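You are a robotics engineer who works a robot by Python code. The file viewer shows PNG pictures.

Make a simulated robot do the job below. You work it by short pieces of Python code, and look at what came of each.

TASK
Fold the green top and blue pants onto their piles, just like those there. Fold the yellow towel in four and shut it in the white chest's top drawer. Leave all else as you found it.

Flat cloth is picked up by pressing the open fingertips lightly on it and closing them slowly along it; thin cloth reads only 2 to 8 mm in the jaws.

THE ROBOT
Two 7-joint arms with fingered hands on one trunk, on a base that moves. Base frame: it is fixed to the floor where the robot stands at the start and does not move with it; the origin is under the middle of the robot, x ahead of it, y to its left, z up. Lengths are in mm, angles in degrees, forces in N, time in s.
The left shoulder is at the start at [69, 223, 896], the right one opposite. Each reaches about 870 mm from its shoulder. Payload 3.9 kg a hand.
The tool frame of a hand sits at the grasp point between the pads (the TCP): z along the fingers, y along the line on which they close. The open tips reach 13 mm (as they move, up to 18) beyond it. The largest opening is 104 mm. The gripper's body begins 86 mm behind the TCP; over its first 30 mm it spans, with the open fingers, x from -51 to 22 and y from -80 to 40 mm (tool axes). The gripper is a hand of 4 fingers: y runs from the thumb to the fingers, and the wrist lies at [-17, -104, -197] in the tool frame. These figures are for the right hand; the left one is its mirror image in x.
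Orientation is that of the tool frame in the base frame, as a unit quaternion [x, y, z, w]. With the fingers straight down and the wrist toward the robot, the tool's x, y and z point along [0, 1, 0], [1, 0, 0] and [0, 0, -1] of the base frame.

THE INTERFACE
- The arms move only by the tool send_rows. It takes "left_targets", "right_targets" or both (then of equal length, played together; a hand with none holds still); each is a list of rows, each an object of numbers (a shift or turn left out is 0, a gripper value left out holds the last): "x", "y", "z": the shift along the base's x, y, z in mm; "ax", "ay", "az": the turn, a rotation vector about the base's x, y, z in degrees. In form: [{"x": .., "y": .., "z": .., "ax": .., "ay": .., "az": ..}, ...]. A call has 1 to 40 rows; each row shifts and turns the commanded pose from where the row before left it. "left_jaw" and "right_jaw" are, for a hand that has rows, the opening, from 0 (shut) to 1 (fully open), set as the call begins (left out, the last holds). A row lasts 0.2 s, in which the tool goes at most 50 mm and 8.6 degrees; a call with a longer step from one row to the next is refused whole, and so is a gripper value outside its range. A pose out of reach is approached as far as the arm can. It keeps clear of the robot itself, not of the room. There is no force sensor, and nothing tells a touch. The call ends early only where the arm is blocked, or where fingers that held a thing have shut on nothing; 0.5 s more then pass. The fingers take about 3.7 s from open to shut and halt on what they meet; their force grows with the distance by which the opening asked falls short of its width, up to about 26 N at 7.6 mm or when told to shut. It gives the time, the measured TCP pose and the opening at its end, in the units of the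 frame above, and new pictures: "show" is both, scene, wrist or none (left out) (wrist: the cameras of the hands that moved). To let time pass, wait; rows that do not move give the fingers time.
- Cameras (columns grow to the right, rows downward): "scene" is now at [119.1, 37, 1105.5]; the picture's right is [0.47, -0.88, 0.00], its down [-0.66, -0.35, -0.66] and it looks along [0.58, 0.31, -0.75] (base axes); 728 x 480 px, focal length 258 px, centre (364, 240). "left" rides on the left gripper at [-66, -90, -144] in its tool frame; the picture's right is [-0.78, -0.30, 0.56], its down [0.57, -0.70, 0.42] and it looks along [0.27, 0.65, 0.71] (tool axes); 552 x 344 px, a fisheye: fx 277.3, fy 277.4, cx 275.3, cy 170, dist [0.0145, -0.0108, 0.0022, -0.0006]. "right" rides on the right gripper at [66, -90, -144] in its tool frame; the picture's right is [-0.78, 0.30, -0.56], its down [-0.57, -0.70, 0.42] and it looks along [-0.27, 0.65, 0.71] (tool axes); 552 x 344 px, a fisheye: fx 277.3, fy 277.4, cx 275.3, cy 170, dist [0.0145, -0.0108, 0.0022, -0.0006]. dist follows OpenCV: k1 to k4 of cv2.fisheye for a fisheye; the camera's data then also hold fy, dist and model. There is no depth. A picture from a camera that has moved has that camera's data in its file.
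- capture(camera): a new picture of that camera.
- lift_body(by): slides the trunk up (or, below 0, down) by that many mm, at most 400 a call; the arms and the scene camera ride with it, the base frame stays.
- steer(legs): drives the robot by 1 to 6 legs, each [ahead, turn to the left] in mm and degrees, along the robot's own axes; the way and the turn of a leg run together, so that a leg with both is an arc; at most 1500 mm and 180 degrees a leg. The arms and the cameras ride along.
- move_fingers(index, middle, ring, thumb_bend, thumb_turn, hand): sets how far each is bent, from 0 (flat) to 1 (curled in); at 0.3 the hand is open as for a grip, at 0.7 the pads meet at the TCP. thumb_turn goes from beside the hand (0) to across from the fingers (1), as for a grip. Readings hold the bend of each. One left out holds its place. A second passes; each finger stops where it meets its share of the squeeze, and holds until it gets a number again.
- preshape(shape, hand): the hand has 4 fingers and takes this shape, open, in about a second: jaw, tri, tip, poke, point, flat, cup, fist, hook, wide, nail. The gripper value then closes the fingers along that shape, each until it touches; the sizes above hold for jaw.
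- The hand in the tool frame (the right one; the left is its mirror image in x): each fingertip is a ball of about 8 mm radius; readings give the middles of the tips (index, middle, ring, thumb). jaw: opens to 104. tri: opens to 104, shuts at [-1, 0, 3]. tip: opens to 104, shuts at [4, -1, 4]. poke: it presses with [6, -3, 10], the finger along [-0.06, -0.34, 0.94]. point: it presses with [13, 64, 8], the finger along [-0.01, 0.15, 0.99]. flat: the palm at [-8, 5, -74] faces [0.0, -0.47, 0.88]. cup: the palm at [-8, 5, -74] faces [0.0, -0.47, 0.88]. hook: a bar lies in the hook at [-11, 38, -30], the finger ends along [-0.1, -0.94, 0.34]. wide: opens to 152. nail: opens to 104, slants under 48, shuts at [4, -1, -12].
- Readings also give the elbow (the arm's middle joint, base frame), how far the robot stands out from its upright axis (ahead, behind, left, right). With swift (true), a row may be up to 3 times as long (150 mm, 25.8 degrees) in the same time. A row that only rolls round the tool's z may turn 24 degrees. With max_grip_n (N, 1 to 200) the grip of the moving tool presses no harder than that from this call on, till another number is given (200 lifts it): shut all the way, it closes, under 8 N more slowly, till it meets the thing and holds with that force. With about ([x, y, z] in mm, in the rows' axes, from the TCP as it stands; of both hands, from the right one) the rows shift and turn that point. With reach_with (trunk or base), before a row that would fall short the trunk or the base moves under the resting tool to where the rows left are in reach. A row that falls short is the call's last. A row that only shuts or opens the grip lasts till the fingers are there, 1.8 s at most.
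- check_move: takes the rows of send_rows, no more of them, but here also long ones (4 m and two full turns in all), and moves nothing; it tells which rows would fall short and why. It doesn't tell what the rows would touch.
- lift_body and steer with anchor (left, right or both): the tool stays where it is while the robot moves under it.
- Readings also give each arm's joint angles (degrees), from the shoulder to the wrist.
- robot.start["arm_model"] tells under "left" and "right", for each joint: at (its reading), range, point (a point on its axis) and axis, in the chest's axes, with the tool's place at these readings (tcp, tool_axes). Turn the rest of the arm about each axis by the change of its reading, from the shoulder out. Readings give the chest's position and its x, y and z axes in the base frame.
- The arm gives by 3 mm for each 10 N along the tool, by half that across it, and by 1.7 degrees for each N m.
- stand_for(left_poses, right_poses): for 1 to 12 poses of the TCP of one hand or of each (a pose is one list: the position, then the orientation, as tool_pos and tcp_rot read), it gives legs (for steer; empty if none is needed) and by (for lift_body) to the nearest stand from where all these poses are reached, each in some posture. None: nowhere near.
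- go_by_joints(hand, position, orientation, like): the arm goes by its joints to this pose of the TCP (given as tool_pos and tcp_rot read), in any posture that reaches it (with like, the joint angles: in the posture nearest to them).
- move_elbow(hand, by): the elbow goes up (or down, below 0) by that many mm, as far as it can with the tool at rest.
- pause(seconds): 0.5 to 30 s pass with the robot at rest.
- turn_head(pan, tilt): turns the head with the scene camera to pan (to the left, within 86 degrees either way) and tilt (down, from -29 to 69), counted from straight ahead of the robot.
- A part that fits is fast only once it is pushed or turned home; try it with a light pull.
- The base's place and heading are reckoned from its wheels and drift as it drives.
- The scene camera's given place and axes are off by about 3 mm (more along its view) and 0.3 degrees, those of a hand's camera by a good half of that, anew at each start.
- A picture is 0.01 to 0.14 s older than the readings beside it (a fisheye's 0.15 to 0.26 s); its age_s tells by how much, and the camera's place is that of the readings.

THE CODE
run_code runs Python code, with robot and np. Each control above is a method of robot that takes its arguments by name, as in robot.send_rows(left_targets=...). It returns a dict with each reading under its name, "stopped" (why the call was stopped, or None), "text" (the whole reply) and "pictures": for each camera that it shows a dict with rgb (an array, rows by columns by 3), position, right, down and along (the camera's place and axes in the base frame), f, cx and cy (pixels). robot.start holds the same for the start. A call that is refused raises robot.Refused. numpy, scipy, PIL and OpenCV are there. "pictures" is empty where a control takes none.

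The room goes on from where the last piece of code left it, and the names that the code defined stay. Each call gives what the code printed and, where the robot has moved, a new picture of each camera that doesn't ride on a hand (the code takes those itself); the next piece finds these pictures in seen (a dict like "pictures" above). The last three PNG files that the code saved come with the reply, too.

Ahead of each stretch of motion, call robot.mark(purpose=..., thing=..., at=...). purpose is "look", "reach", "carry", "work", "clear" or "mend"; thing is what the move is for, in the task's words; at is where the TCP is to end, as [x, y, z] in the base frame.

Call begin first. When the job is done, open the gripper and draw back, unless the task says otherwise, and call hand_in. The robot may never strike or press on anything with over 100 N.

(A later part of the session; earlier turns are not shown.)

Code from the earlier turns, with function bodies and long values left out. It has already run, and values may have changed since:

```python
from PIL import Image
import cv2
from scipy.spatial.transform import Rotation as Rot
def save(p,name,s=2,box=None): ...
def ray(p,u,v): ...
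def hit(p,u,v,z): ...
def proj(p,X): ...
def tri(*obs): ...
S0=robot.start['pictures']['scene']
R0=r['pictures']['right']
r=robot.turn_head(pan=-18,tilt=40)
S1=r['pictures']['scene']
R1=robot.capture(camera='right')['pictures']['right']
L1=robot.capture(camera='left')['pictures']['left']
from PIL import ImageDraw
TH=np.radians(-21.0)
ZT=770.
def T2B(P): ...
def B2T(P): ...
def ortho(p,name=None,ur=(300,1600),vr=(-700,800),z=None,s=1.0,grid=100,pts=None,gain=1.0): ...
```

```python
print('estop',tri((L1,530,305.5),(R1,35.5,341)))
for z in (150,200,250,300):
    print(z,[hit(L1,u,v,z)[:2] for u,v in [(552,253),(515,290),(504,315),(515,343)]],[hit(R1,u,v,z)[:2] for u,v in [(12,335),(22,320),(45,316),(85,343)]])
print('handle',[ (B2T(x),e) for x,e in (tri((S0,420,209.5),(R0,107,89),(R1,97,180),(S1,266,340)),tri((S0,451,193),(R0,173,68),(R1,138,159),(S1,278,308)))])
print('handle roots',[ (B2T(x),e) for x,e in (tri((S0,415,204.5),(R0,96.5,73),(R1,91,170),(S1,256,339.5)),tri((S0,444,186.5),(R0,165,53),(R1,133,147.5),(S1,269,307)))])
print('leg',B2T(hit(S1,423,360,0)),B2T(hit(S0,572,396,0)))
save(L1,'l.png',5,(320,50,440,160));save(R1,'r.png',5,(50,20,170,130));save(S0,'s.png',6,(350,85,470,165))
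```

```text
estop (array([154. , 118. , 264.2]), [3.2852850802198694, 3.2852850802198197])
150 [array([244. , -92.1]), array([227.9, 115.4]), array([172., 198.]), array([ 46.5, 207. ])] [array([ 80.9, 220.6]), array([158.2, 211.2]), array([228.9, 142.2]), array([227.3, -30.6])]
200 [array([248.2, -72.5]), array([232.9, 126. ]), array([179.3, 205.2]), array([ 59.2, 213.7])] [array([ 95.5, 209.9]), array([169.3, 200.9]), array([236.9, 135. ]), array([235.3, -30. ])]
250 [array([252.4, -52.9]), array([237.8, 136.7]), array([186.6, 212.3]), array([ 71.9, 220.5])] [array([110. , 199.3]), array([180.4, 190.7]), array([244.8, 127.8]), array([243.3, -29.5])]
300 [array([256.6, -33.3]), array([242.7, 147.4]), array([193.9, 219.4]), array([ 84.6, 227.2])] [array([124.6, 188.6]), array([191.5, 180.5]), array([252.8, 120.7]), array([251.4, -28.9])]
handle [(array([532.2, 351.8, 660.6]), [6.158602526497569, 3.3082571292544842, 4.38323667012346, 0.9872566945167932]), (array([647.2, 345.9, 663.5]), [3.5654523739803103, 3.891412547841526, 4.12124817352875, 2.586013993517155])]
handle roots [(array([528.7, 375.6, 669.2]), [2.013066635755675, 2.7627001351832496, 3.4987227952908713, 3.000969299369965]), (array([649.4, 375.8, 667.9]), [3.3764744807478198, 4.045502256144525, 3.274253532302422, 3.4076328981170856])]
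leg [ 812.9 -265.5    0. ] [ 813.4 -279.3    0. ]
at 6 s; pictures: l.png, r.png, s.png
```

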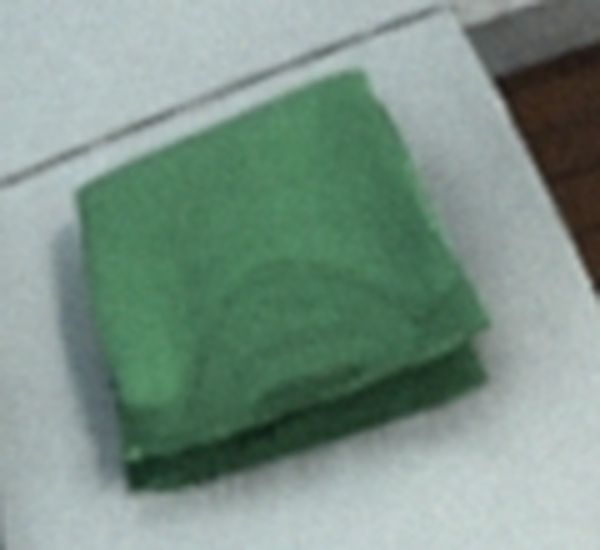

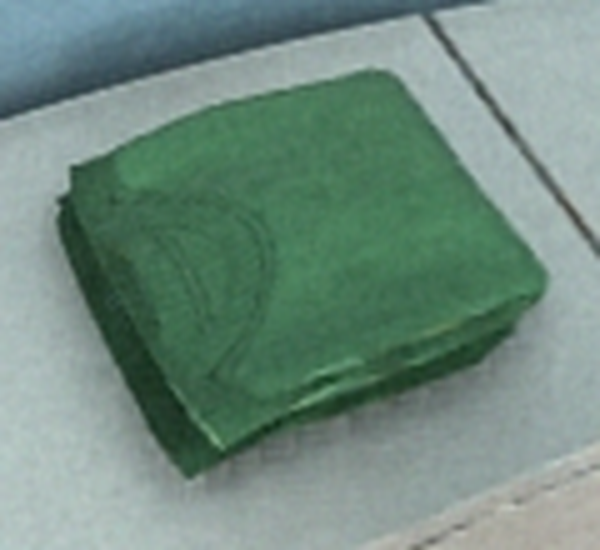

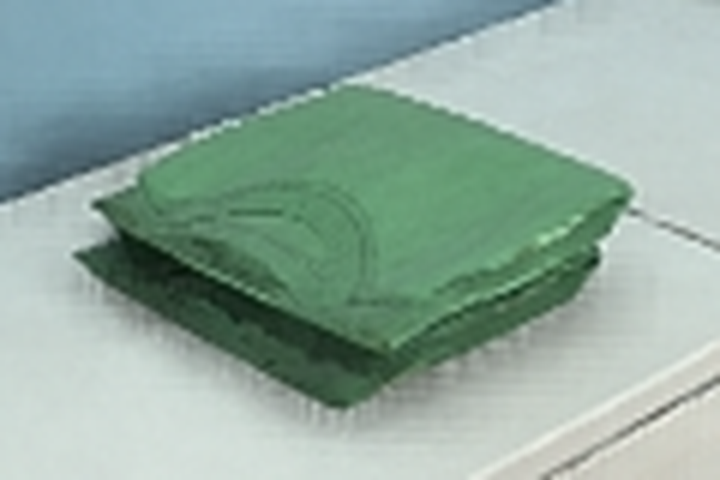

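```python
AM=robot.start['arm_model']
def _rot(a,t):
    K=np.array([[0,-a[2],a[1]],[a[2],0,-a[0]],[-a[1],a[0],0]]);return np.eye(3)+np.sin(t)*K+(1-np.cos(t))*K@K
MOD={h:dict(at=np.array(AM[h]['at']),rng=np.array(AM[h]['range']),pt=np.array(AM[h]['point']),ax=np.array(AM[h]['axis'])/np.linalg.norm(AM[h]['axis'],axis=1)[:,None],tcp=np.array(AM[h]['tcp']),R=np.array(AM[h]['tool_axes']).T) for h in ('left','right')}
def fk(h,q):
    m=MOD[h];R=np.eye(3);t=np.zeros(3);P=[];A=[]
    for i in range(7):
        P.append(R@m['pt'][i]+t);A.append(R@m['ax'][i])
        Ri=_rot(m['ax'][i],np.radians(q[i]-m['at'][i]));t=R@(m['pt'][i]-Ri@m['pt'][i])+t;R=R@Ri
    return R@m['tcp']+t,R@m['R'],np.array(P),np.array(A)
def ik(h,p,Rt,q0,it=60,center=0.3):
    m=MOD[h];q=np.array(q0,float);lo,hi=m['rng'].T;mid=(lo+hi)/2;half=(hi-lo)/2
    for k in range(it):
        x,R,P,A=fk(h,q)
        e=np.r_[p-x,200*Rot.from_matrix(Rt@R.T).as_rotvec()]
        J=np.vstack([np.cross(A,x-P).T,200*A.T])
        Ji=J.T@np.linalg.inv(J@J.T+100*np.eye(6))
        n=(q-mid)/half;g=-center*n**7*(1 if k<it-10 else 0)
        dq=Ji@e+(np.eye(7)-Ji@J)@g
        dq*=min(1,0.25/(np.abs(dq).max()+1e-9))
        q=np.clip(q+np.degrees(dq),lo+1,hi-1)
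    x,R,P,A=fk(h,q)
    return q,np.linalg.norm(p-x),np.degrees(Rot.from_matrix(Rt@R.T).magnitude()),P
RD=np.array([[0,1,0],[1,0,0],[0,0,-1.]]).T
def Rz(a): return Rot.from_euler('z',a,degrees=True).as_matrix()
def Ry(a): return Rot.from_euler('y',a,degrees=True).as_matrix()
def Rx(a): return Rot.from_euler('x',a,degrees=True).as_matrix()
for h in ('left','right'):
    print(h,fk(h,MOD[h]['at'])[2], fk(h,np.zeros(7))[2], fk(h,np.zeros(7))[3])
# yaw sweep at typical work points (chest frame, chest 430 over the table)
for h,sg in (('left',1),('right',-1)):
  for pt in ([330,150*sg,-420],[600,100*sg,-420],[450,-100*sg,-420]):
    print(h,pt)
    q,e,a,P=ik(h,np.array(pt,float),RD,MOD[h]['at'],100);q00=q
    for d in (1,-1):
        q=q00
        for yaw in range(0,181,30):
            q,e,a,P=ik(h,np.array(pt,float),Rz(d*yaw)@RD,q)
            print('  ',d*yaw,np.round(q),round(e),round(a),'elbow',np.round(P[3]))
            if e>5 or a>3: break
```

```text
left [[ 69.9 153.5   0.1]
 [ 68.6 223.    0.1]
 [ 65.5 304.9 -28. ]
 [ 81.2 503.2 -76. ]
 [162.5 484.8   0.4]
 [326.7 445.6 170.7]
 [360.1 445.8 127. ]] [[  69.9  153.5    0.1]
 [  69.8  223.     0.1]
 [  69.8  223.   -86.6]
 [  99.6  223.  -289. ]
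 [  69.8  223.1 -398.1]
 [  69.8  284.6 -629.9]
 [  69.8  284.7 -684.9]] [[ 0.  -1.  -0.3]
 [ 1.   0.   0. ]
 [-0.  -0.   1. ]
 [ 0.  -1.  -0. ]
 [-0.  -0.   1. ]
 [ 0.  -1.  -0. ]
 [-0.  -0.   1. ]]
right [[  69.9 -153.6    0.1]
 [  89.1 -219.2   12.7]
 [ 148.4 -282.3    8.5]
 [ 306.8 -411.9   12.1]
 [ 366.2 -330.5   63.2]
 [ 392.7 -101.7  130. ]
 [ 425.8 -102.    86.1]] [[  69.9 -153.6    0.1]
 [  69.9 -223.1    0.1]
 [  69.9 -223.1  -86.6]
 [  99.7 -223.1 -289.1]
 [  70.  -223.  -398.1]
 [  70.  -284.6 -629.9]
 [  69.9 -284.6 -684.9]] [[ 0.  -1.   0.3]
 [-1.  -0.  -0. ]
 [-0.   0.  -1. ]
 [ 0.  -1.  -0. ]
 [ 0.   0.  -1. ]
 [ 0.  -1.  -0. ]
 [-0.   0.  -1. ]]
left [330, 150, -420]
   0 [-26.  41. -45. 135. -22. -65.  57.] 0 0 elbow [ -39.  390. -214.]
   30 [-30.  18. -45. 128. -41. -80.  69.] 0 0 elbow [ -67.  281. -252.]
   60 [-30.  -2. -42. 118. -55. -92.  85.] 0 0 elbow [ -57.  186. -261.]
   90 [ -25.  -15.  -36.  108.  -60. -106.  104.] 0 0 elbow [ -17.  129. -262.]
   120 [ -17.  -22.  -26.  101.  -59. -114.  124.] 22 5 elbow [  25.  102. -261.]
   0 [-26.  41. -45. 135. -22. -65.  57.] 0 0 elbow [ -39.  390. -214.]
   -30 [-14.  66. -49. 138.  -1. -46.  46.] 0 0 elbow [  34.  476. -138.]
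   -60 [ 14.  83. -70. 138.  24. -26.  22.] 0 0 elbow [121. 504. -57.]
   -90 [ 39.  83. -82. 136.  78. -29. -37.] 0 0 elbow [179. 494. -27.]
   -120 [ 41.  74. -73. 127.  99. -52. -73.] 0 0 elbow [208. 477. -54.]
   -150 [ 46.  65. -74. 121. 101. -72. -94.] 0 0 elbow [245. 450. -75.]
   -180 [  60.   57.  -87.  118.  102.  -81. -112.] 0 0 elbow [295. 412. -57.]
left [600, 100, -420]
   0 [ 32.  36. -58.  95.  13. -64.  66.] 0 0 elbow [ 245.  358. -194.]
   30 [ 32.  25. -55.  88.   3. -85.  88.] 0 0 elbow [ 251.  304. -218.]
   60 [ 31.   4. -39.  70. -13. -99. 100.] 0 0 elbow [ 244.  208. -237.]
   90 [  41.  -11.  -21.   48.  -23. -106.  120.] 0 0 elbow [ 268.  135. -203.]
   120 [  63.  -11.  -22.   16.    5. -106.  151.] 0 0 elbow [ 323.  104. -116.]
   150 [  73.    3.  -84.   23.   90. -104.  171.] 16 14 elbow [351. 144. -88.]
   0 [ 32.  36. -58.  95.  13. -64.  66.] 0 0 elbow [ 245.  358. -194.]
   -30 [ 38.  46. -62.  96.  35. -45.  35.] 0 0 elbow [ 257.  391. -155.]
   -60 [ 49.  49. -68.  90.  76. -38. -15.] 0 0 elbow [ 289.  392. -111.]
   -90 [ 50.  39. -56.  73.  96. -61. -62.] 0 0 elbow [ 309.  349. -127.]
   -120 [ 59.  26. -56.  48. 102. -82. -97.] 0 0 elbow [ 345.  276. -112.]
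   -150 [  70.    7.  -55.   16.   92.  -98. -132.] 12 1 elbow [358. 171. -86.]
left [450, -100, -420]
   0 [ 31.  13. -74.  97.  -4. -86.  83.] 0 0 elbow [ 235.  245. -242.]
   30 [  20.   -6.  -62.   82.  -23. -100.   94.] 0 0 elbow [ 177.  158. -264.]
   60 [  26.  -17.  -57.   66.  -19. -113.  119.] 0 0 elbow [ 191.  105. -239.]
   90 [  40.  -21.  -55.   53.    6. -114.  152.] 30 8 elbow [ 233.   79. -199.]
   0 [ 31.  13. -74.  97.  -4. -86.  83.] 0 0 elbow [ 235.  245. -242.]
   -30 [ 35.  24. -75. 104.   8. -67.  60.] 0 0 elbow [ 255.  296. -218.]
   -60 [ 43.  31. -77. 105.  31. -49.  29.] 0 0 elbow [ 285.  322. -179.]
   -90 [ 55.  32. -80. 100.  69. -42. -15.] 0 0 elbow [ 325.  313. -130.]
   -120 [ 57.  24. -72.  86.  93. -60. -59.] 0 0 elbow [ 335.  271. -134.]
   -150 [ 63.  13. -73.  68. 102. -79. -91.] 0 0 elbow [ 348.  208. -119.]
   -180 [  73.    1.  -81.   51.  109.  -91. -119.] 0 0 elbow [348. 136. -91.]
right [330, -150, -420]
   0 [  83.   57. -123.  138. -163.   71.  -54.] 9 2 elbow [ 325. -389.   23.]
   0 [  83.   57. -123.  138. -163.   71.  -54.] 9 2 elbow [ 325. -389.   23.]
right [600, -100, -420]
   0 [  79.   45. -103.   85. -133.   44.  -96.] 0 0 elbow [ 353. -340.   -4.]
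   30 [  83.   48. -114.   79. -103.   15. -145.] 0 0 elbow [ 349. -349.   12.]
   60 [  44.   40.  -52.   62.  -89.   47. -171.] 40 59 elbow [ 288. -365. -144.]
   0 [  79.   45. -103.   85. -133.   44.  -96.] 0 0 elbow [ 353. -340.   -4.]
   -30 [  84.   35. -107.   78. -125.   62.  -70.] 0 0 elbow [ 371. -289.   -1.]
   -60 [  83.   26. -105.   64. -113.   77.  -55.] 0 0 elbow [ 377. -246.  -20.]
   -90 [  80.   16. -104.   43. -101.   88.  -43.] 0 0 elbow [ 373. -201.  -47.]
   -120 [  75.   -3.  -89.    3. -104.   98.  -41.] 20 3 elbow [ 341. -115.  -88.]
right [450, 100, -420]
   0 [  96.   11. -112.   89. -127.   61.  -62.] 0 0 elbow [ 374. -154.   23.]
   30 [  90.   23. -108.   95. -139.   45.  -89.] 0 0 elbow [ 381. -220.    9.]
   60 [  92.   26. -114.   90. -122.   17. -128.] 0 0 elbow [ 381. -233.   26.]
   90 [ 110.    8. -136.   80. -136.  -19. -111.] 0 0 elbow [ 361. -127.   80.]
   120 [ 109.   -0. -141.   67. -149.  -43. -118.] 0 0 elbow [352. -95.  58.]
   150 [ 105.   -9. -144.   50. -159.  -64. -129.] 0 0 elbow [339. -65.  20.]
   180 [  99.  -20. -146.   32. -163.  -84. -145.] 53 9 elbow [311. -34. -25.]
   0 [  96.   11. -112.   89. -127.   61.  -62.] 0 0 elbow [ 374. -154.   23.]
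   -30 [  93.    4. -109.   77. -115.   77.  -48.] 0 0 elbow [ 365. -124.   -3.]
   -60 [  89.   -3. -107.   60. -102.   88.  -35.] 0 0 elbow [351. -98. -29.]
   -90 [  85.  -10. -106.   41.  -90.   96.  -22.] 0 0 elbow [334. -77. -56.]
   -120 [  79.  -15. -103.   20.  -82.  102.   -9.] 0 0 elbow [313. -60. -84.]
   -150 [  75.  -19. -104.    3.  -67.  104.    6.] 0 0 elbow [ 295.  -50. -103.]
   -180 [ 74.  -3. -98.  25. -58.  92.  37.] 0 0 elbow [ 339. -118.  -97.]
at 6 s; pictures: none, as the robot has not moved
```

```python
qs=np.array(r['right_joint angles'])
for pt,yaw in (([430,-400,-120],30),([430,-400,-120],60),([450,-400,-150],45)):
    q,e,a,P=ik('right',np.array(pt,float),Rz(yaw)@RD,[20,45,-30,110,30,-70,40],100)
    print(pt,yaw,np.round(q),e,a,P[3],P[5])
    for t in np.linspace(0,1,6):
        x,R,P,A=fk('right',qs+(q-qs)*t);print('    ',x,R[:,2]*100)
```

```text
[430, -400, -120] 30 [-24.  74.  43. 128.  96. -77.  -7.] 2.666192676669783e-13 2.5181608745368006e-14 [  23.4 -504.9  -56.2] [ 348.  -466.8   76.6]
     [497.3 -86.1 -67.1] [  -0.1   -0.4 -100. ]
     [404.6  15.   48.9] [-38.8  84.9 -35.7]
     [442.7 -91.  250.9] [-6.1 65.5 75.3]
     [ 566.1 -316.2  248. ] [ 71.8 -18.4  67.2]
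     [ 583.6 -436.5   44.5] [ 80.2 -42.4 -42.1]
     [ 430. -400. -120.] [   0.    0. -100.]
[430, -400, -120] 60 [-16.  81.  36. 115. 116. -84. -40.] 5.51117393276437e-13 9.431994696154251e-14 [  55.9 -512.1  -27. ] [ 392.4 -498.9   76.6]
     [497.3 -86.1 -67.1] [  -0.1   -0.4 -100. ]
     [412.7   9.2  60.2] [-40.9  83.7 -36.4]
     [ 477.9 -117.8  271.6] [-6.5 65.1 75.6]
     [ 615.4 -367.   241.2] [ 70.8 -22.3  67. ]
     [ 610.7 -471.    11.1] [ 77.4 -45.8 -43.7]
     [ 430. -400. -120.] [   0.    0. -100.]
[450, -400, -150] 45 [-17.  77.  33. 120. 103. -76. -25.] 2.7408903977723625e-13 2.3202928625200052e-14 [  49.2 -509.   -48.2] [ 388.1 -485.8   46.6]
     [497.3 -86.1 -67.1] [  -0.1   -0.4 -100. ]
     [410.1  12.9  44.1] [-40.7  82.9 -38.4]
     [465.2 -90.6 244.4] [-7.5 68.6 72.4]
     [ 604.5 -322.5  229.6] [ 71.8 -15.1  68. ]
     [ 616.9 -446.     7.8] [ 80.  -43.6 -41.3]
     [ 450. -400. -150.] [   0.    0. -100.]
at 6 s; pictures: none, as the robot has not moved
```

```python
robot.mark(purpose='reach',thing='green top (right cuff)',at=[450,-390,1060])
Rt=Rz(30)@RD
q,e,a,P=ik('right',np.array([450,-390,-135.]),Rt,[20,55,-30,120,30,-50,30],30,center=0.05)
print(np.round(q),e,a,P[3])
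try:
    r=robot.go_by_joints(hand='right',position=[450,-390,1060],orientation=list(Rot.from_matrix(Rt).as_quat()),like=[float(x) for x in q])
    print(r['text'])
except robot.Refused as ex: print('refused',ex)
```

```text
[-24.  78.  38. 127.  95. -71.  -6.] 1.1368683772161603e-13 2.934654363288015e-14 [  33.7 -509.2  -38.4]
t: 11.5
left_tool_pos: [432.6, 429.8, 1170.1]
left_tcp_rot: [0.705, 0.71, 0.001, 0.002]
left_grip_width: 103.7
left_shape: jaw
left_bend: [0.3, 0.3, 0.3, 0.3, 0.98]
left_fingertips: [[-11.8, 59.2, 3.9], [11.2, 60.3, 4.5], [33.9, 61.0, -0.2], [-0.1, -59.5, 1.7]]
left_joint angles: [-3.5, 71.1, 42.6, 128.8, 79.4, -98.9, 24.9]
left_elbow: [81.0, 503.0, 1120.1]
right_tool_pos: [449.8, -389.7, 1060.1]
right_tcp_rot: [0.499, 0.866, 0.0, 0.001]
right_grip_width: 103.9
right_shape: jaw
right_bend: [0.3, 0.3, 0.3, 0.3, 0.98]
right_fingertips: [[12.2, 59.1, 2.7], [-11.0, 60.1, 4.2], [-35.6, 58.9, 0.4], [-0.3, -60.0, 1.1]]
right_joint angles: [-21.9, 76.7, 36.8, 127.2, 93.6, -72.2, -5.5]
right_elbow: [35.8, -507.9, 1148.0]
trunk travel left (down, up): [-648.0, 292.0]
robot x, y, heading: [-1.3, -0.7, -0.4]
stands out: [530.0, 240.0, 580.0, 580.0]
chest position: [0.1, 0.2, 1195.3]
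chest axes: [[1.0, 0.0, -0.0001], [0.0, 1.0, -0.0001], [0.0001, 0.0001, 1.0]]
head pan, tilt: [-17.9, 40.0]
at 11 s; pictures: scene
```

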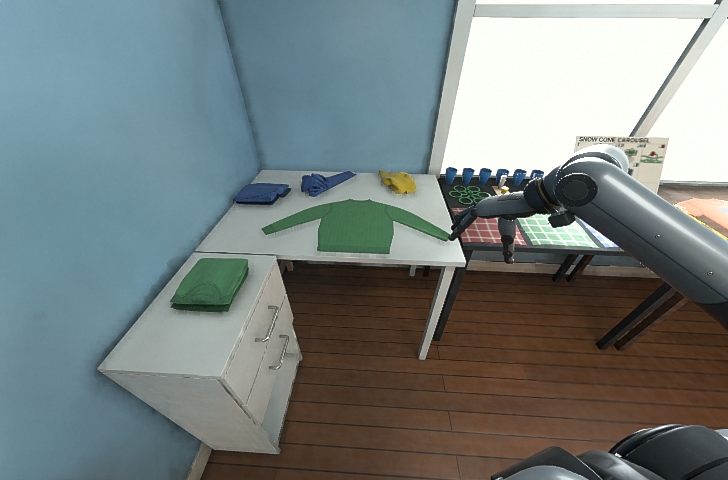

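```python
S2=seen['scene']
robot.mark(purpose='reach',thing='green top',at=[float(x) for x in T2B([945,480,1170])])
r=robot.steer(legs=[[258,-19.5],[258,-1.1]])
print(r['stopped'],r['robot x, y, heading'])
S3a=r['pictures']['scene']
r=robot.turn_head(pan=8,tilt=52)
print(r['text']); S3=r['pictures']['scene']
print(B2T(r['chest position']))
ortho(S3,'o1.png',s=0.9); save(S3,'s.png')
```

```text
None [493.4, -133.8, -20.7]
t: 16.2
left_tool_pos: [1050.4, 118.3, 1169.7]
left_tcp_rot: [0.82, 0.572, 0.001, 0.003]
left_grip_width: 103.7
left_shape: jaw
left_bend: [0.3, 0.3, 0.3, 0.3, 0.98]
left_fingertips: [[-11.8, 59.2, 3.9], [11.2, 60.3, 4.5], [33.9, 61.0, -0.2], [-0.1, -59.5, 1.7]]
left_joint angles: [-3.5, 71.1, 42.6, 128.8, 79.4, -98.9, 24.9]
left_elbow: [747.1, 311.1, 1120.0]
right_tool_pos: [777.4, -655.0, 1059.6]
right_tcp_rot: [0.647, 0.763, 0.0, 0.001]
right_grip_width: 103.9
right_shape: jaw
right_bend: [0.3, 0.3, 0.3, 0.3, 0.98]
right_fingertips: [[12.2, 59.1, 2.7], [-11.0, 60.1, 4.2], [-35.6, 58.9, 0.4], [-0.3, -60.0, 1.1]]
right_joint angles: [-21.8, 76.7, 36.7, 127.2, 93.5, -72.2, -5.5]
right_elbow: [348.1, -619.0, 1147.8]
trunk travel left (down, up): [-648.0, 292.0]
robot x, y, heading: [493.3, -133.8, -20.7]
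stands out: [530.0, 240.0, 580.0, 580.0]
chest position: [494.0, -131.2, 1195.2]
chest axes: [[0.9357, -0.3529, -0.0003], [0.3529, 0.9357, 0.0], [0.0002, -0.0001, 1.0]]
head pan, tilt: [8.0, 52.1]
[ 508.2   54.5 1195.2]
at 16 s; pictures: scene, o1.png, s.png
```

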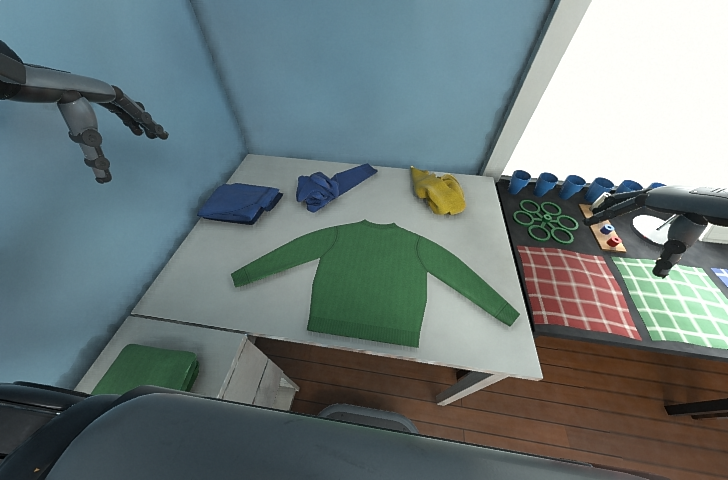

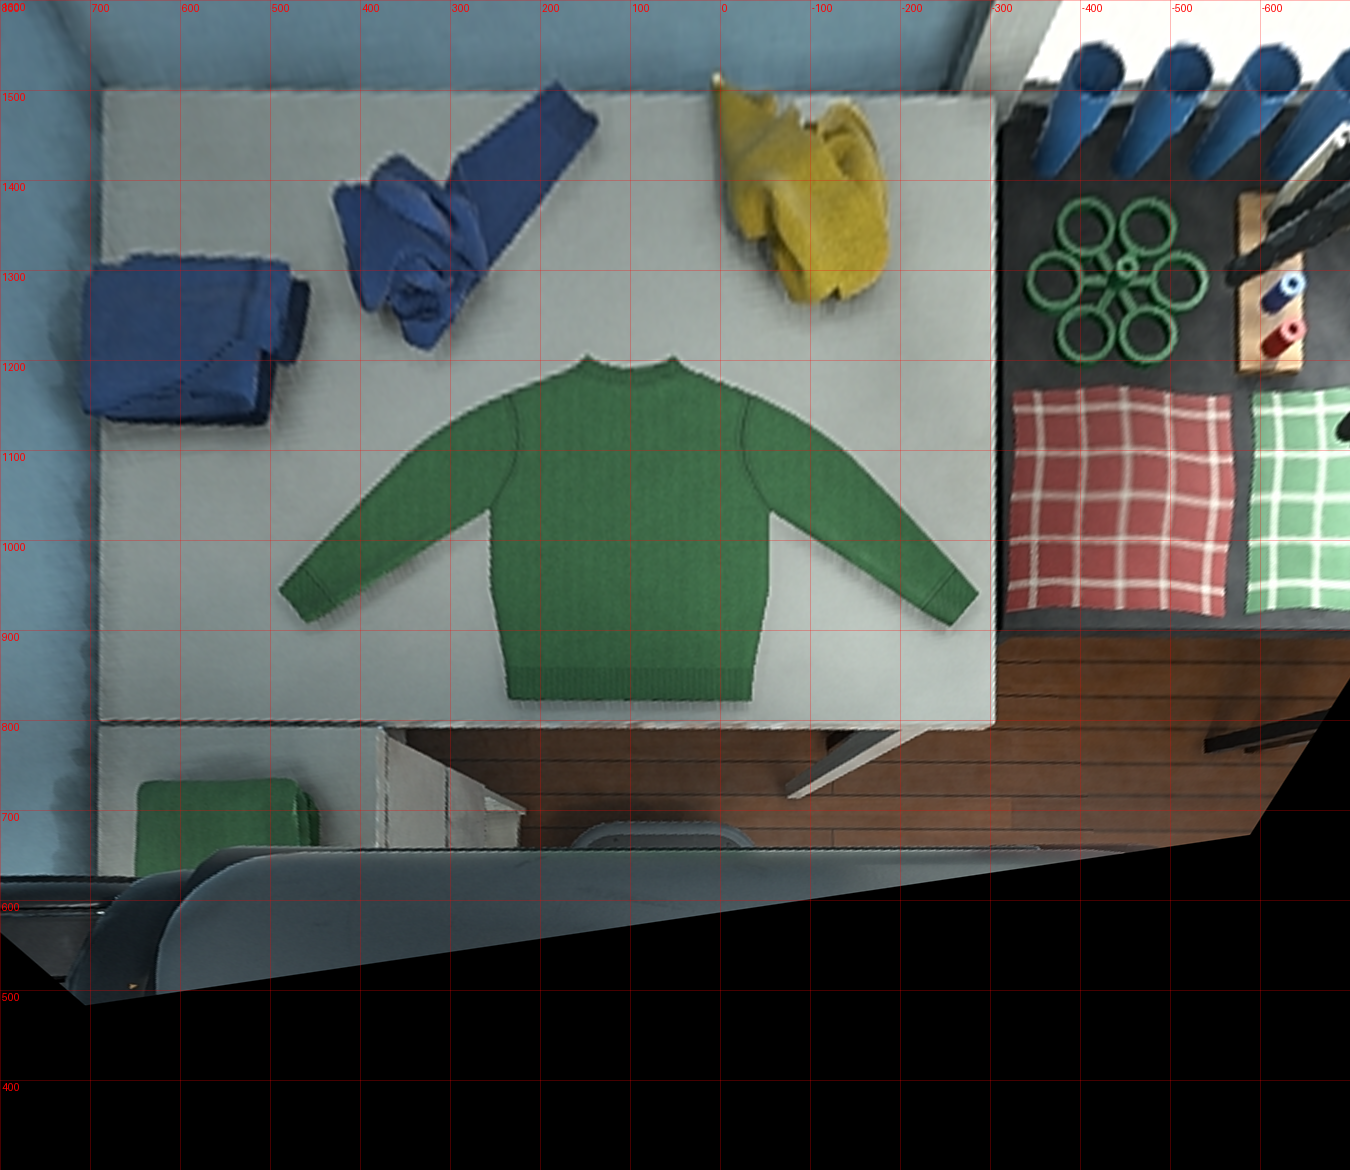

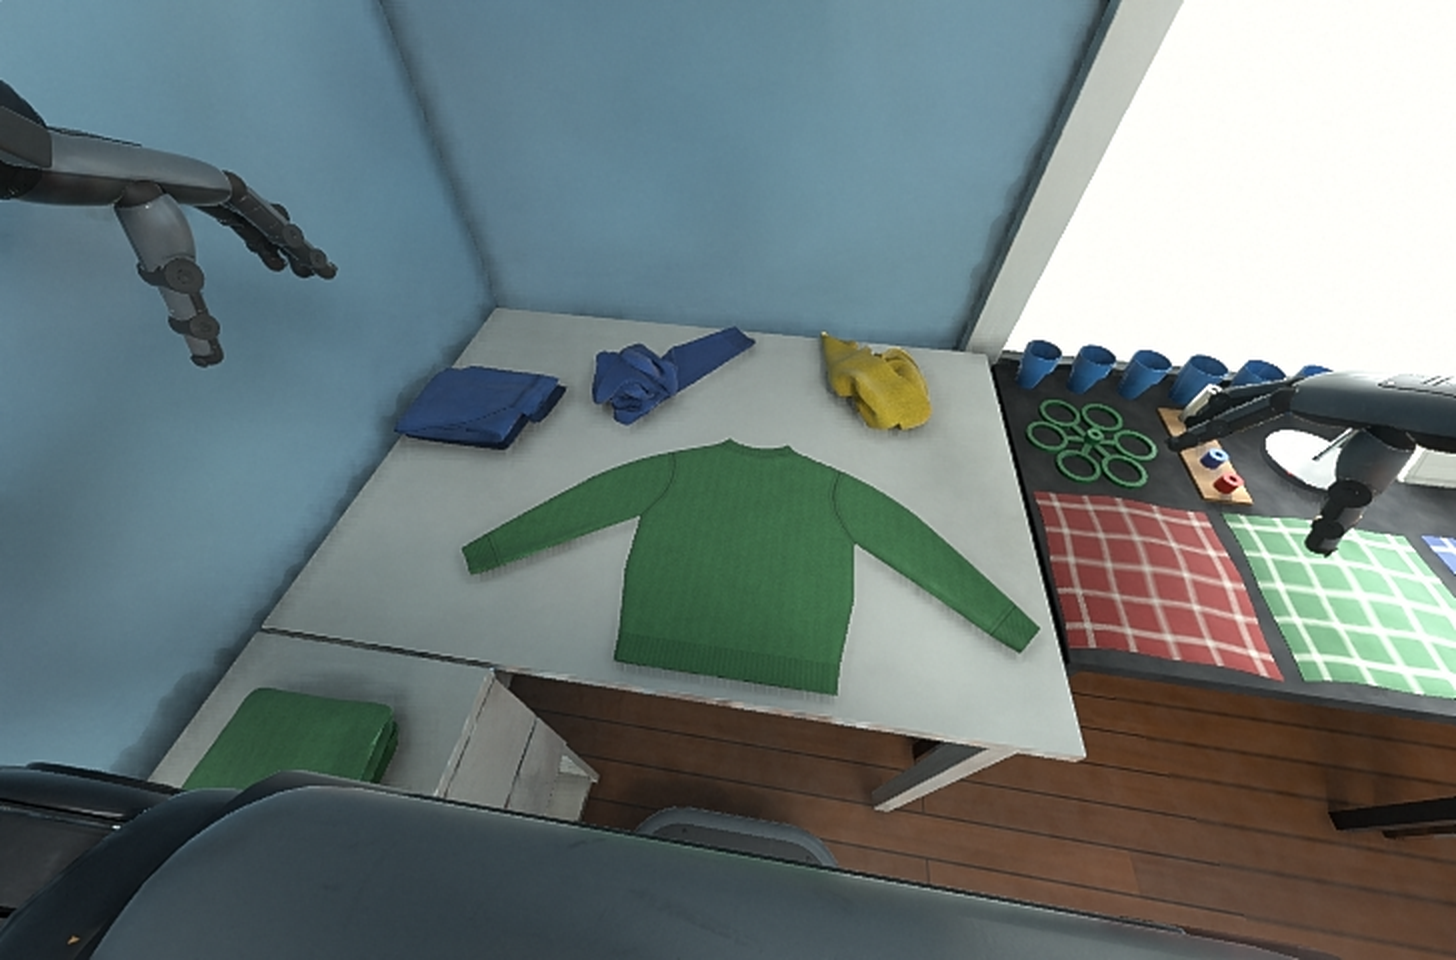

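```python
def cap(c): return robot.capture(camera=c)['pictures'][c]
def capavg(c,n=4):
    ps=[cap(c) for _ in range(n)];p=dict(ps[-1]);p['rgb']=np.mean([x['rgb'] for x in ps],0).round().astype(np.uint8);return p
L3=capavg('left');R3=capavg('right');S3=capavg('scene')
save(L3,'l.png');save(R3,'r.png')
def savez(p,name,s,box,gamma=0.7):
    a=(255*(p['rgb']/255.)**gamma).astype(np.uint8)
    im=Image.fromarray(a).crop(box);im.resize((int(im.width*s),int(im.height*s)),Image.BICUBIC).save(name)
savez(S3,'s.png',7,(190,150,390,240))
```

```text
at 16 s; pictures: l.png, r.png, s.png
```

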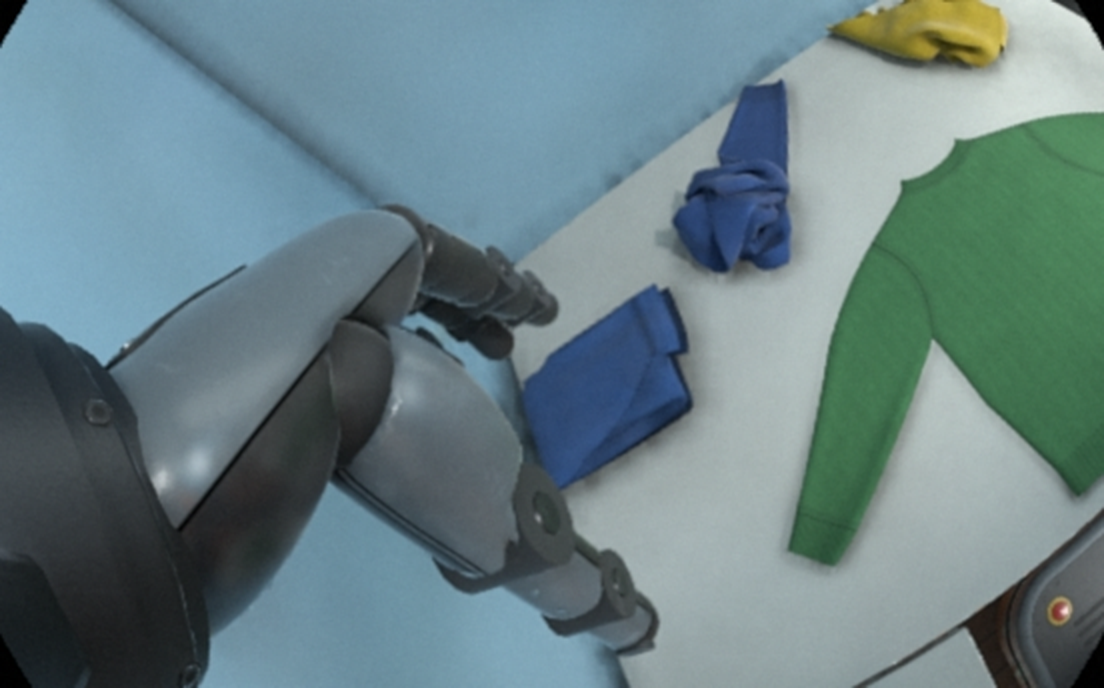

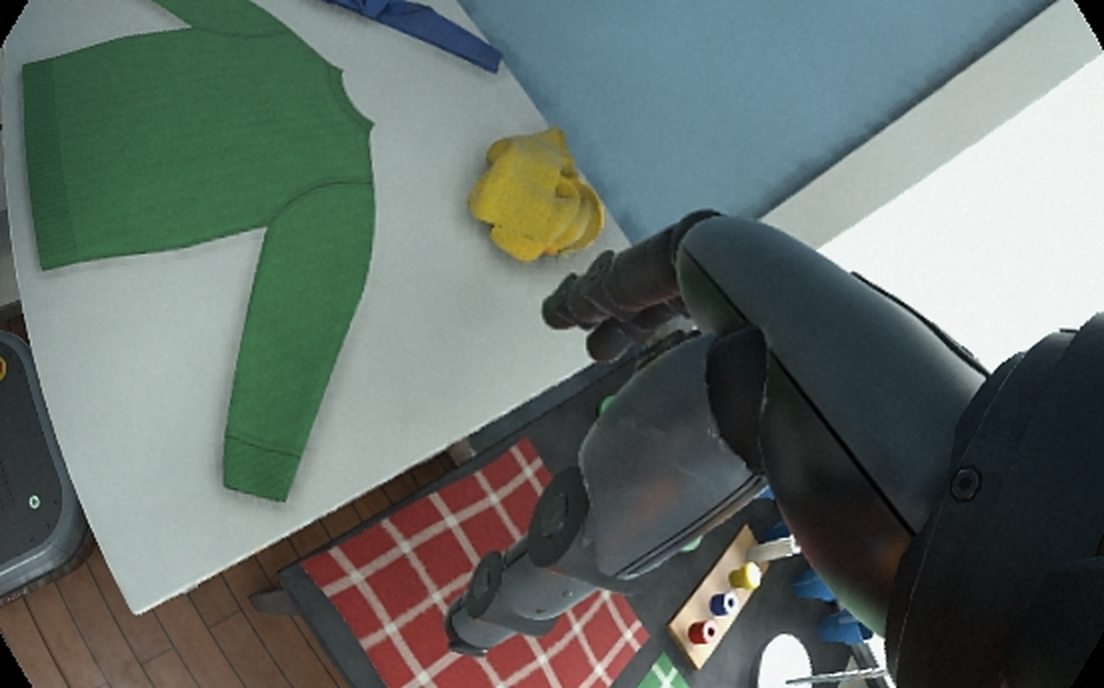

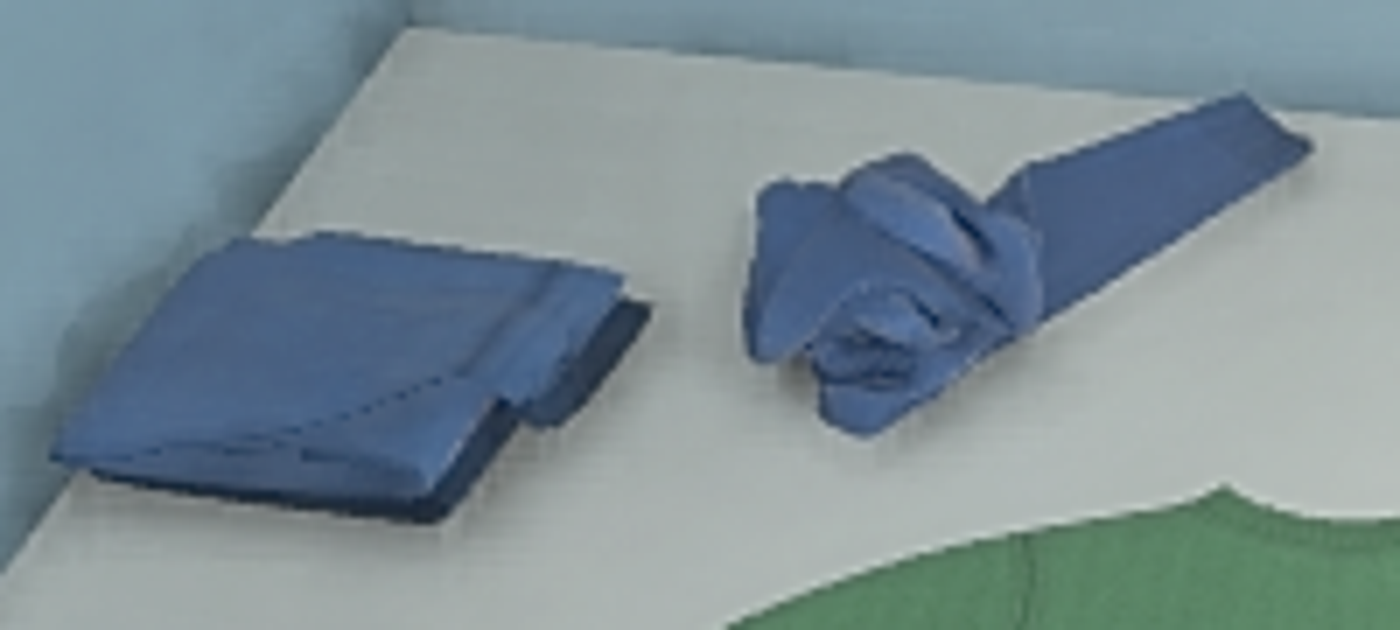

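```python
def t2(*obs):
    X,e=tri(*[(p,u/2-0.25,v/2-0.25) for p,u,v in obs]);return B2T(X),np.round(e,1)
print('L cuff a',t2((S3,462,548),(L3,788,549)))
print('L cuff b',t2((S3,471,574),(L3,835,566)))
print('L armpit',t2((S3,639,517),(L3,932,339),(R3,191,27)))
print('L neck',t2((S3,730,439),(L3,902,180),(R3,343,71)))
print('R neck',t2((S3,789,446),(L3,957,139),(R3,374,124)))
print('R armpit',t2((S3,855,544),(R3,266,227)))
print('L hem',t2((S3,615,660),(L3,1079,495),(R3,23,66)))
print('R hem',t2((S3,837,694),(R3,43,270)))
print('R cuff a',t2((S3,1040,628),(R3,286,502)))
print('R cuff b',t2((S3,1023,653),(R3,224,486)))
print('table corner',t2((S3,1085,757),(R3,136,614)))
print('chest corner',t2((S3,493,670),(L3,966,628)))
print('pants pile waist far',t2((S3,558,378),(L3,654,284)),'near-right',t2((S3,502,440),(L3,691,404)),'near-left',t2((S3,395,431),(L3,561,488)))
# green pile, first stand
def t5(*obs):
    X,e=tri(*obs);return B2T(X),np.round(e,1)
a=lambda u,v:(L1,320+u/5-.4,50+v/5-.4);b=lambda u,v:(R1,50+u/5-.4,20+v/5-.4);c=lambda u,v:(S0,350+u/6-.4,85+v/6-.4);d=lambda u,v:(S1,150+u/4-.4,150+v/4-.4)
print('pile near-right',t5(a(490,325),b(222,450),c(390,352),d(322,618)))
print('pile near-left',t5(a(124,458),b(72,166),c(92,203),d(80,604)))
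print('pile far-right',t5(a(362,72),b(548,282),c(634,190),d(390,436)))
print('pile far-left',t5(a(78,190),b(385,70),c(350,86),d(203,434)))
print('low near-right',t5(a(486,382),b(190,480),c(342,410),d(314,646)))
print('low near-left',t5(a(128,492),b(57,215),c(73,256),d(82,628)))
```

```text
L cuff a (array([946.3, 486.5, 772.9]), array([3.1, 3.1]))
L cuff b (array([908.4, 454.5, 775.5]), array([2.7, 2.7]))
L armpit (array([1031.3,  255.5,  779.6]), array([4.8, 9.4, 5.1]))
L neck (array([1203.3,  148.3,  780.3]), array([ 6.6, 11. ,  5.3]))
R neck (array([1202.1,   51.5,  781.4]), array([ 7.3, 10.1,  3.7]))
R armpit (array([1026.5,  -54.3,  779.6]), array([1., 1.]))
L hem (array([822.7, 229. , 783.2]), array([2.9, 6.7, 4. ]))
R hem (array([820. , -33.1, 780. ]), array([0., 0.]))
R cuff a (array([ 939.6, -284. ,  775.8]), array([1.3, 1.3]))
R cuff b (array([ 901.3, -253.8,  781. ]), array([1.2, 1.2]))
table corner (array([ 796.6, -305.2,  767.5]), array([0.1, 0.1]))
chest corner (array([792.7, 375.6, 768.1]), array([1.5, 1.5]))
pants pile waist far (array([1297.1,  469.3,  787.3]), array([5.5, 5.5])) near-right (array([1129.1,  500.6,  794.5]), array([1.3, 1.3])) near-left (array([1123.9,  677.5,  795.2]), array([3.2, 3.2]))
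pile near-right (array([568.8, 435.4, 797. ]), array([9.6, 3.4, 1.7, 4.8]))
pile near-left (array([569.1, 617.7, 795.3]), array([6.6, 3.7, 1.1, 2.1]))
pile far-right (array([740. , 448.9, 810.4]), array([8. , 2.9, 3.5, 3.1]))
pile far-left (array([737.1, 613.6, 807.4]), array([9.1, 4.1, 2.7, 2.5]))
low near-right (array([559.4, 445.7, 771.3]), array([8.9, 4.1, 3.4, 2.5]))
low near-left (array([564.9, 624.3, 768.8]), array([9.9, 9.7, 1.4, 2.5]))
at 16 s; pictures: none, as the robot has not moved
```

```python
from scipy.interpolate import PchipInterpolator
from scipy.spatial.transform import Slerp
ZT=769.
def ORI(yaw=0,pitch=0,roll=0): return Rz(np.degrees(TH)+yaw)@Ry(-pitch)@Rx(roll)@RD
CMD={};LAST={}
def sync(r,hs=('left','right')):
    LAST.update({k:v for k,v in r.items() if k not in('pictures','text')})
    for h in hs: CMD[h]=(np.array(r[h+'_tool_pos'],float),Rot.from_quat(r[h+'_tcp_rot']).as_matrix())
sync(r)
def ypr(R):
    M=Rz(-np.degrees(TH))@R@RD.T;y,p,ro=Rot.from_matrix(M).as_euler('ZYX',degrees=True);return np.array([y,-p,ro])
def cur(h): return np.r_[B2T(CMD[h][0]),ypr(CMD[h][1])]
def status(r=None):
    r=r or LAST
    for h in ('left','right'):
        if h+'_tool_pos' not in r: continue
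        print(h,'pos',B2T(r[h+'_tool_pos']),'ypr',ypr(Rot.from_quat(r[h+'_tcp_rot']).as_matrix()),'dcmd',B2T(np.array(r[h+'_tool_pos'])-CMD[h][0]),'w',r[h+'_grip_width'],'elbow',B2T(r[h+'_elbow']),'\n     q',np.round(r[h+'_joint angles']),'tips',r[h+'_fingertips'])
    print('t',r['t'],'stopped',r['stopped'],'chest',B2T(r['chest position']))
def plan(h,keys,smooth=True):
    # keys: (u,v,z,yaw,pitch,roll,nrows) in the table frame
    K=[cur(h)];T=[0]
    for k in keys:
        a=np.array(k[:6],float)
        if len(K)==1: K[0][3]+=360*np.round((a[3]-K[0][3])/360)
        K.append(a);T.append(T[-1]+k[6])
    K=np.array(K);ts=np.arange(1,T[-1]+1)
    P=PchipInterpolator(T,K)(ts) if (smooth and len(T)>2) else np.stack([np.interp(ts,T,K[:,i]) for i in range(6)],1)
    return [(T2B(x[:3]),ORI(*x[3:])) for x in P]
def torows(h,poses):
    p,R=CMD[h];rows=[]
    for p2,R2 in poses:
        d=p2-p;w=np.degrees(Rot.from_matrix(R2@R.T).as_rotvec())
        rows.append(dict(x=float(d[0]),y=float(d[1]),z=float(d[2]),ax=float(w[0]),ay=float(w[1]),az=float(w[2])));p,R=p2,R2
    return rows
def mv(L=None,R=None,lj=None,rj=None,smooth=True,check=False,quiet=False,**kw):
    PS={}
    if L: PS['left']=plan('left',L,smooth)
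    if R: PS['right']=plan('right',R,smooth)
    n=max(len(v) for v in PS.values())
    for h in PS: PS[h]+= [PS[h][-1]]*(n-len(PS[h]))
    a={h+'_targets':torows(h,PS[h]) for h in PS}
    mx=max(np.linalg.norm([w['x'],w['y'],w['z']]) for v in a.values() for w in v);ma=max(np.linalg.norm([w['ax'],w['ay'],w['az']]) for v in a.values() for w in v)
    if check:
        c=robot.check_move(**a);print('rows',n,'max step',round(mx,1),round(ma,1),'|',c['text']);return c
    if lj is not None:a['left_jaw']=lj
    if rj is not None:a['right_jaw']=rj
    r=robot.send_rows(**a,**kw)
    for h in PS: CMD[h]=PS[h][-1]
    LAST.update({k:v for k,v in r.items() if k not in('pictures','text')})
    if not quiet or r['stopped']: status(r)
    if r['stopped']:
        print(r['text']); sync(r,list(PS))
    return r
def hold(h,n=1): return [tuple(cur(h))+(n,)]
def mark(p,t,at): robot.mark(purpose=p,thing=t,at=[float(x) for x in T2B(at[:3])])
print(cur('left'),cur('right'))
mark('reach','green top (left cuff)',[941,453,815])
k=[(941,453,815,-51,0,0,10)]
mv(L=k,check=True)
r=mv(L=k,lj=0.5)
L4=capavg('left');save(L4,'l.png')
```

```text
[ 938.2  486.9 1169.7    0.8    0.3   -0.1] [ 960.5 -332.9 1059.6   30.4    0.1   -0.1]
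rows 10 max step 35.6 5.2 | every row is in reach
left fingertips at the last pose, as now bent (base frame): [[1047.0, 26.0, 812.0], [1069.0, 32.0, 811.0], [1092.0, 39.0, 815.0], [1021.0, 143.0, 814.0]]
left pos [940.5 452.3 815.3] ypr [-51.3  -0.   -0.1] dcmd [-0.5 -0.7  0.3] w 51.8 elbow [ 539.2  496.3 1006.8] 
     q [-14.  48.  11. 112.  77. -73. -48.] tips [[-10.3, 33.1, 4.1], [11.0, 33.8, 4.1], [31.8, 33.8, -0.5], [-0.1, -35.5, 3.7]]
right pos [ 959.8 -333.  1059.8] ypr [30.4  0.1 -0.1] dcmd [-0.7 -0.1  0.2] w 103.9 elbow [ 546.8 -453.1 1147.8] 
     q [-22.  77.  37. 127.  94. -72.  -6.] tips [[12.2, 59.1, 2.7], [-11.0, 60.1, 4.2], [-35.6, 58.9, 0.4], [-0.3, -60.0, 1.1]]
t 18.8 stopped None chest [ 507.5   54.5 1195.3]
at 19 s; pictures: scene, l.png
```

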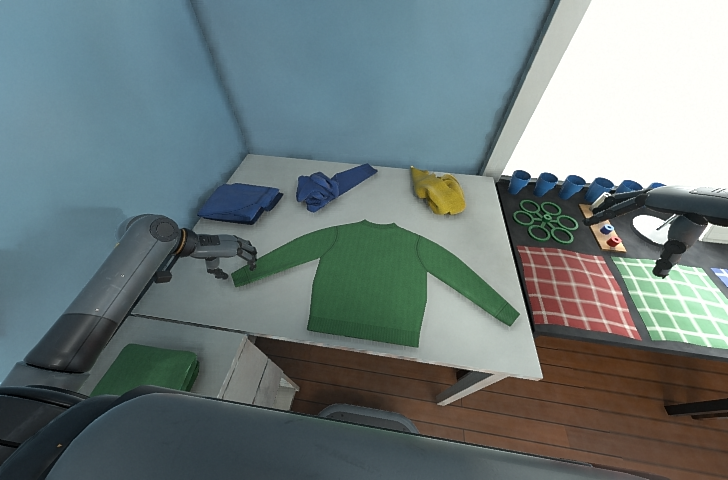

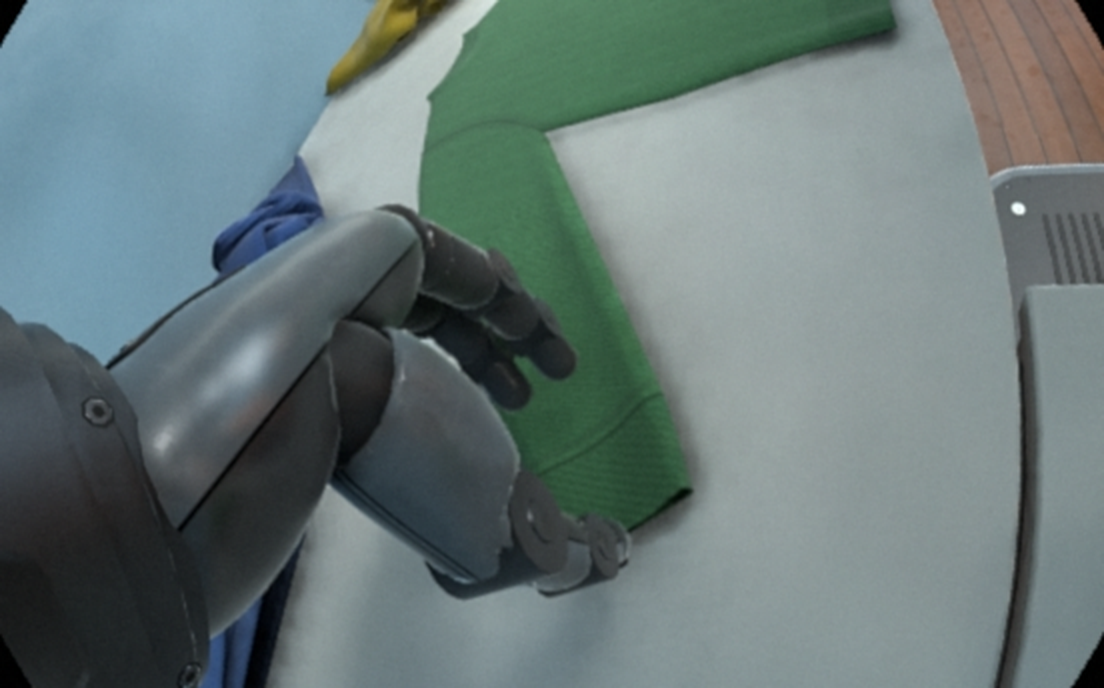

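```python
S4=seen['scene']
print('cuff b',t2((S3,471,574),(L4,693,490)),t2((L3,835,566),(L4,693,490)))
print('armpit',t2((S3,639,517),(L4,545,131)),'hem',t2((S3,615,660),(L4,896,29)))
print('chest corner',t2((S3,493,670),(L4,1029,287)),t2((L3,966,628),(L4,1029,287)))
def tips(h,r=None):
    r=r or LAST
    R=Rot.from_quat(r[h+'_tcp_rot']).as_matrix();return np.array(r[h+'_tool_pos'])+np.array(r[h+'_fingertips'])@R.T
def overlay(p,name,pts,s,box):
    im=Image.fromarray(p['rgb']).crop(box);im=im.resize((int(im.width*s),int(im.height*s)),Image.BICUBIC);d=ImageDraw.Draw(im)
    for u,v in proj(p,pts):
        x=(u+.5-box[0])*s;y=(v+.5-box[1])*s;d.ellipse([x-3,y-3,x+3,y+3],outline=(255,0,0))
    im.save(name)
overlay(S4,'s.png',tips('left'),8,(180,220,300,310));overlay(L4,'l.png',tips('left'),5,(200,130,380,320))
print(B2T(tips('left')))
```

```text
cuff b (array([905.6, 454.1, 778.3]), array([0.8, 0.8])) (array([911.3, 453. , 767.7]), array([0.8, 0.8]))
armpit (array([1029.9,  255.4,  781.3]), array([4.6, 4.6])) hem (array([822.6, 230.2, 781.3]), array([2.1, 2.1]))
chest corner (array([789.5, 374.2, 773.2]), array([0.8, 0.8])) (array([792.3, 376.3, 777.3]), array([2.6, 2.6]))
[[953.1 420.  811.2]
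 [970.2 432.8 811.2]
 [986.4 445.8 815.7]
 [918.2 479.9 811.6]]
at 19 s; pictures: s.png, l.png
```

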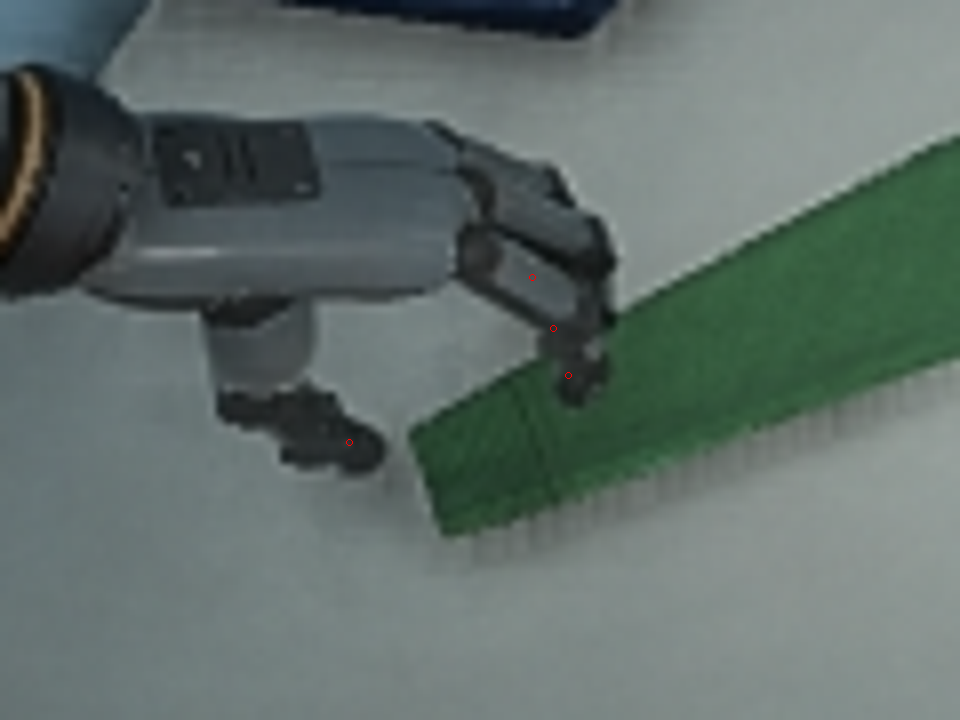

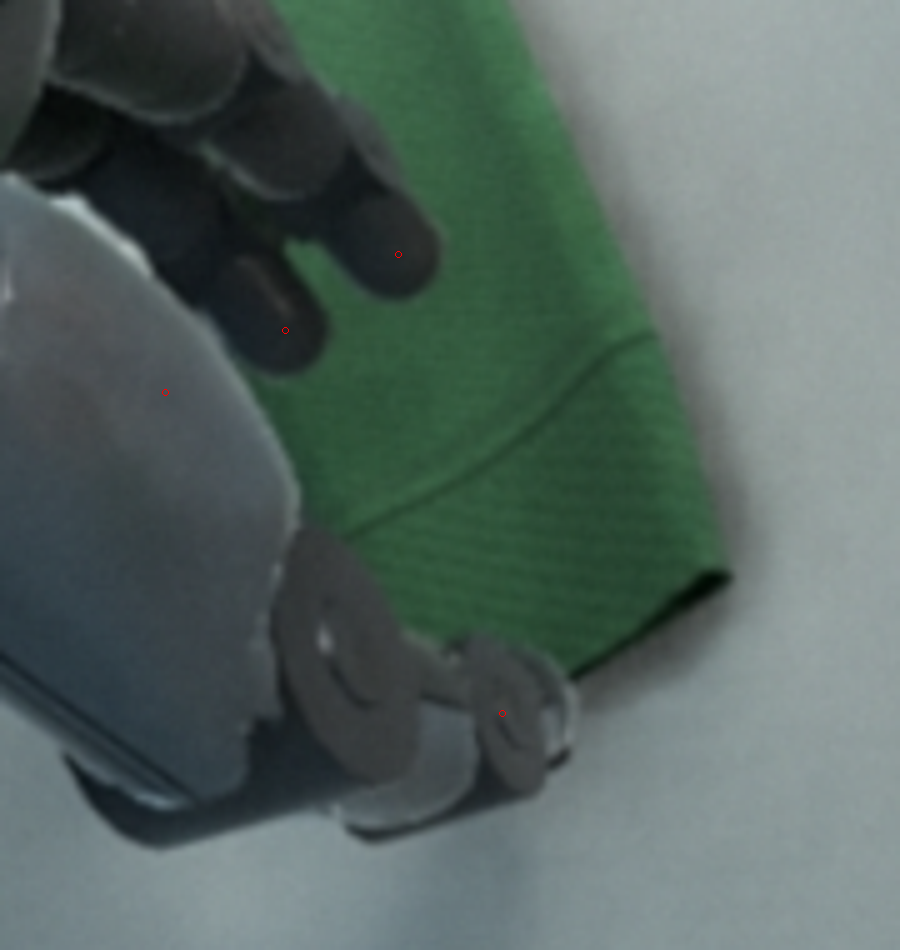

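```python
mark('reach','green top (left cuff)',[941,453,782])
r=mv(L=[(941,453,790,-51,0,0,2),(941,453,782,-51,0,0,2)])
L5=capavg('left');overlay(L5,'l.png',tips('left'),5,(200,130,380,320))
```

```text
left pos [941.3 451.6 792.4] ypr [-51.2   0.4   0.3] dcmd [ 0.3 -1.4 10.4] w 51.3 elbow [ 540.6  491.5 1001. ] 
     q [-14.  47.   8. 109.  76. -71. -51.] tips [[-8.9, 31.9, 3.6], [10.8, 32.1, 3.2], [31.8, 33.8, -0.5], [-0.1, -35.5, 3.7]]
right pos [ 958.4 -334.2 1059.5] ypr [30.4  0.2 -0.1] dcmd [-2.1 -1.3 -0.1] w 103.9 elbow [ 546.8 -453.1 1147.8] 
     q [-22.  77.  37. 127.  94. -72.  -6.] tips [[12.2, 59.1, 2.7], [-11.0, 60.1, 4.2], [-35.6, 58.9, 0.4], [-0.3, -60.0, 1.1]]
t 20.1 stopped None chest [ 505.4   52.8 1195.6]
at 20 s; pictures: scene, l.png
```

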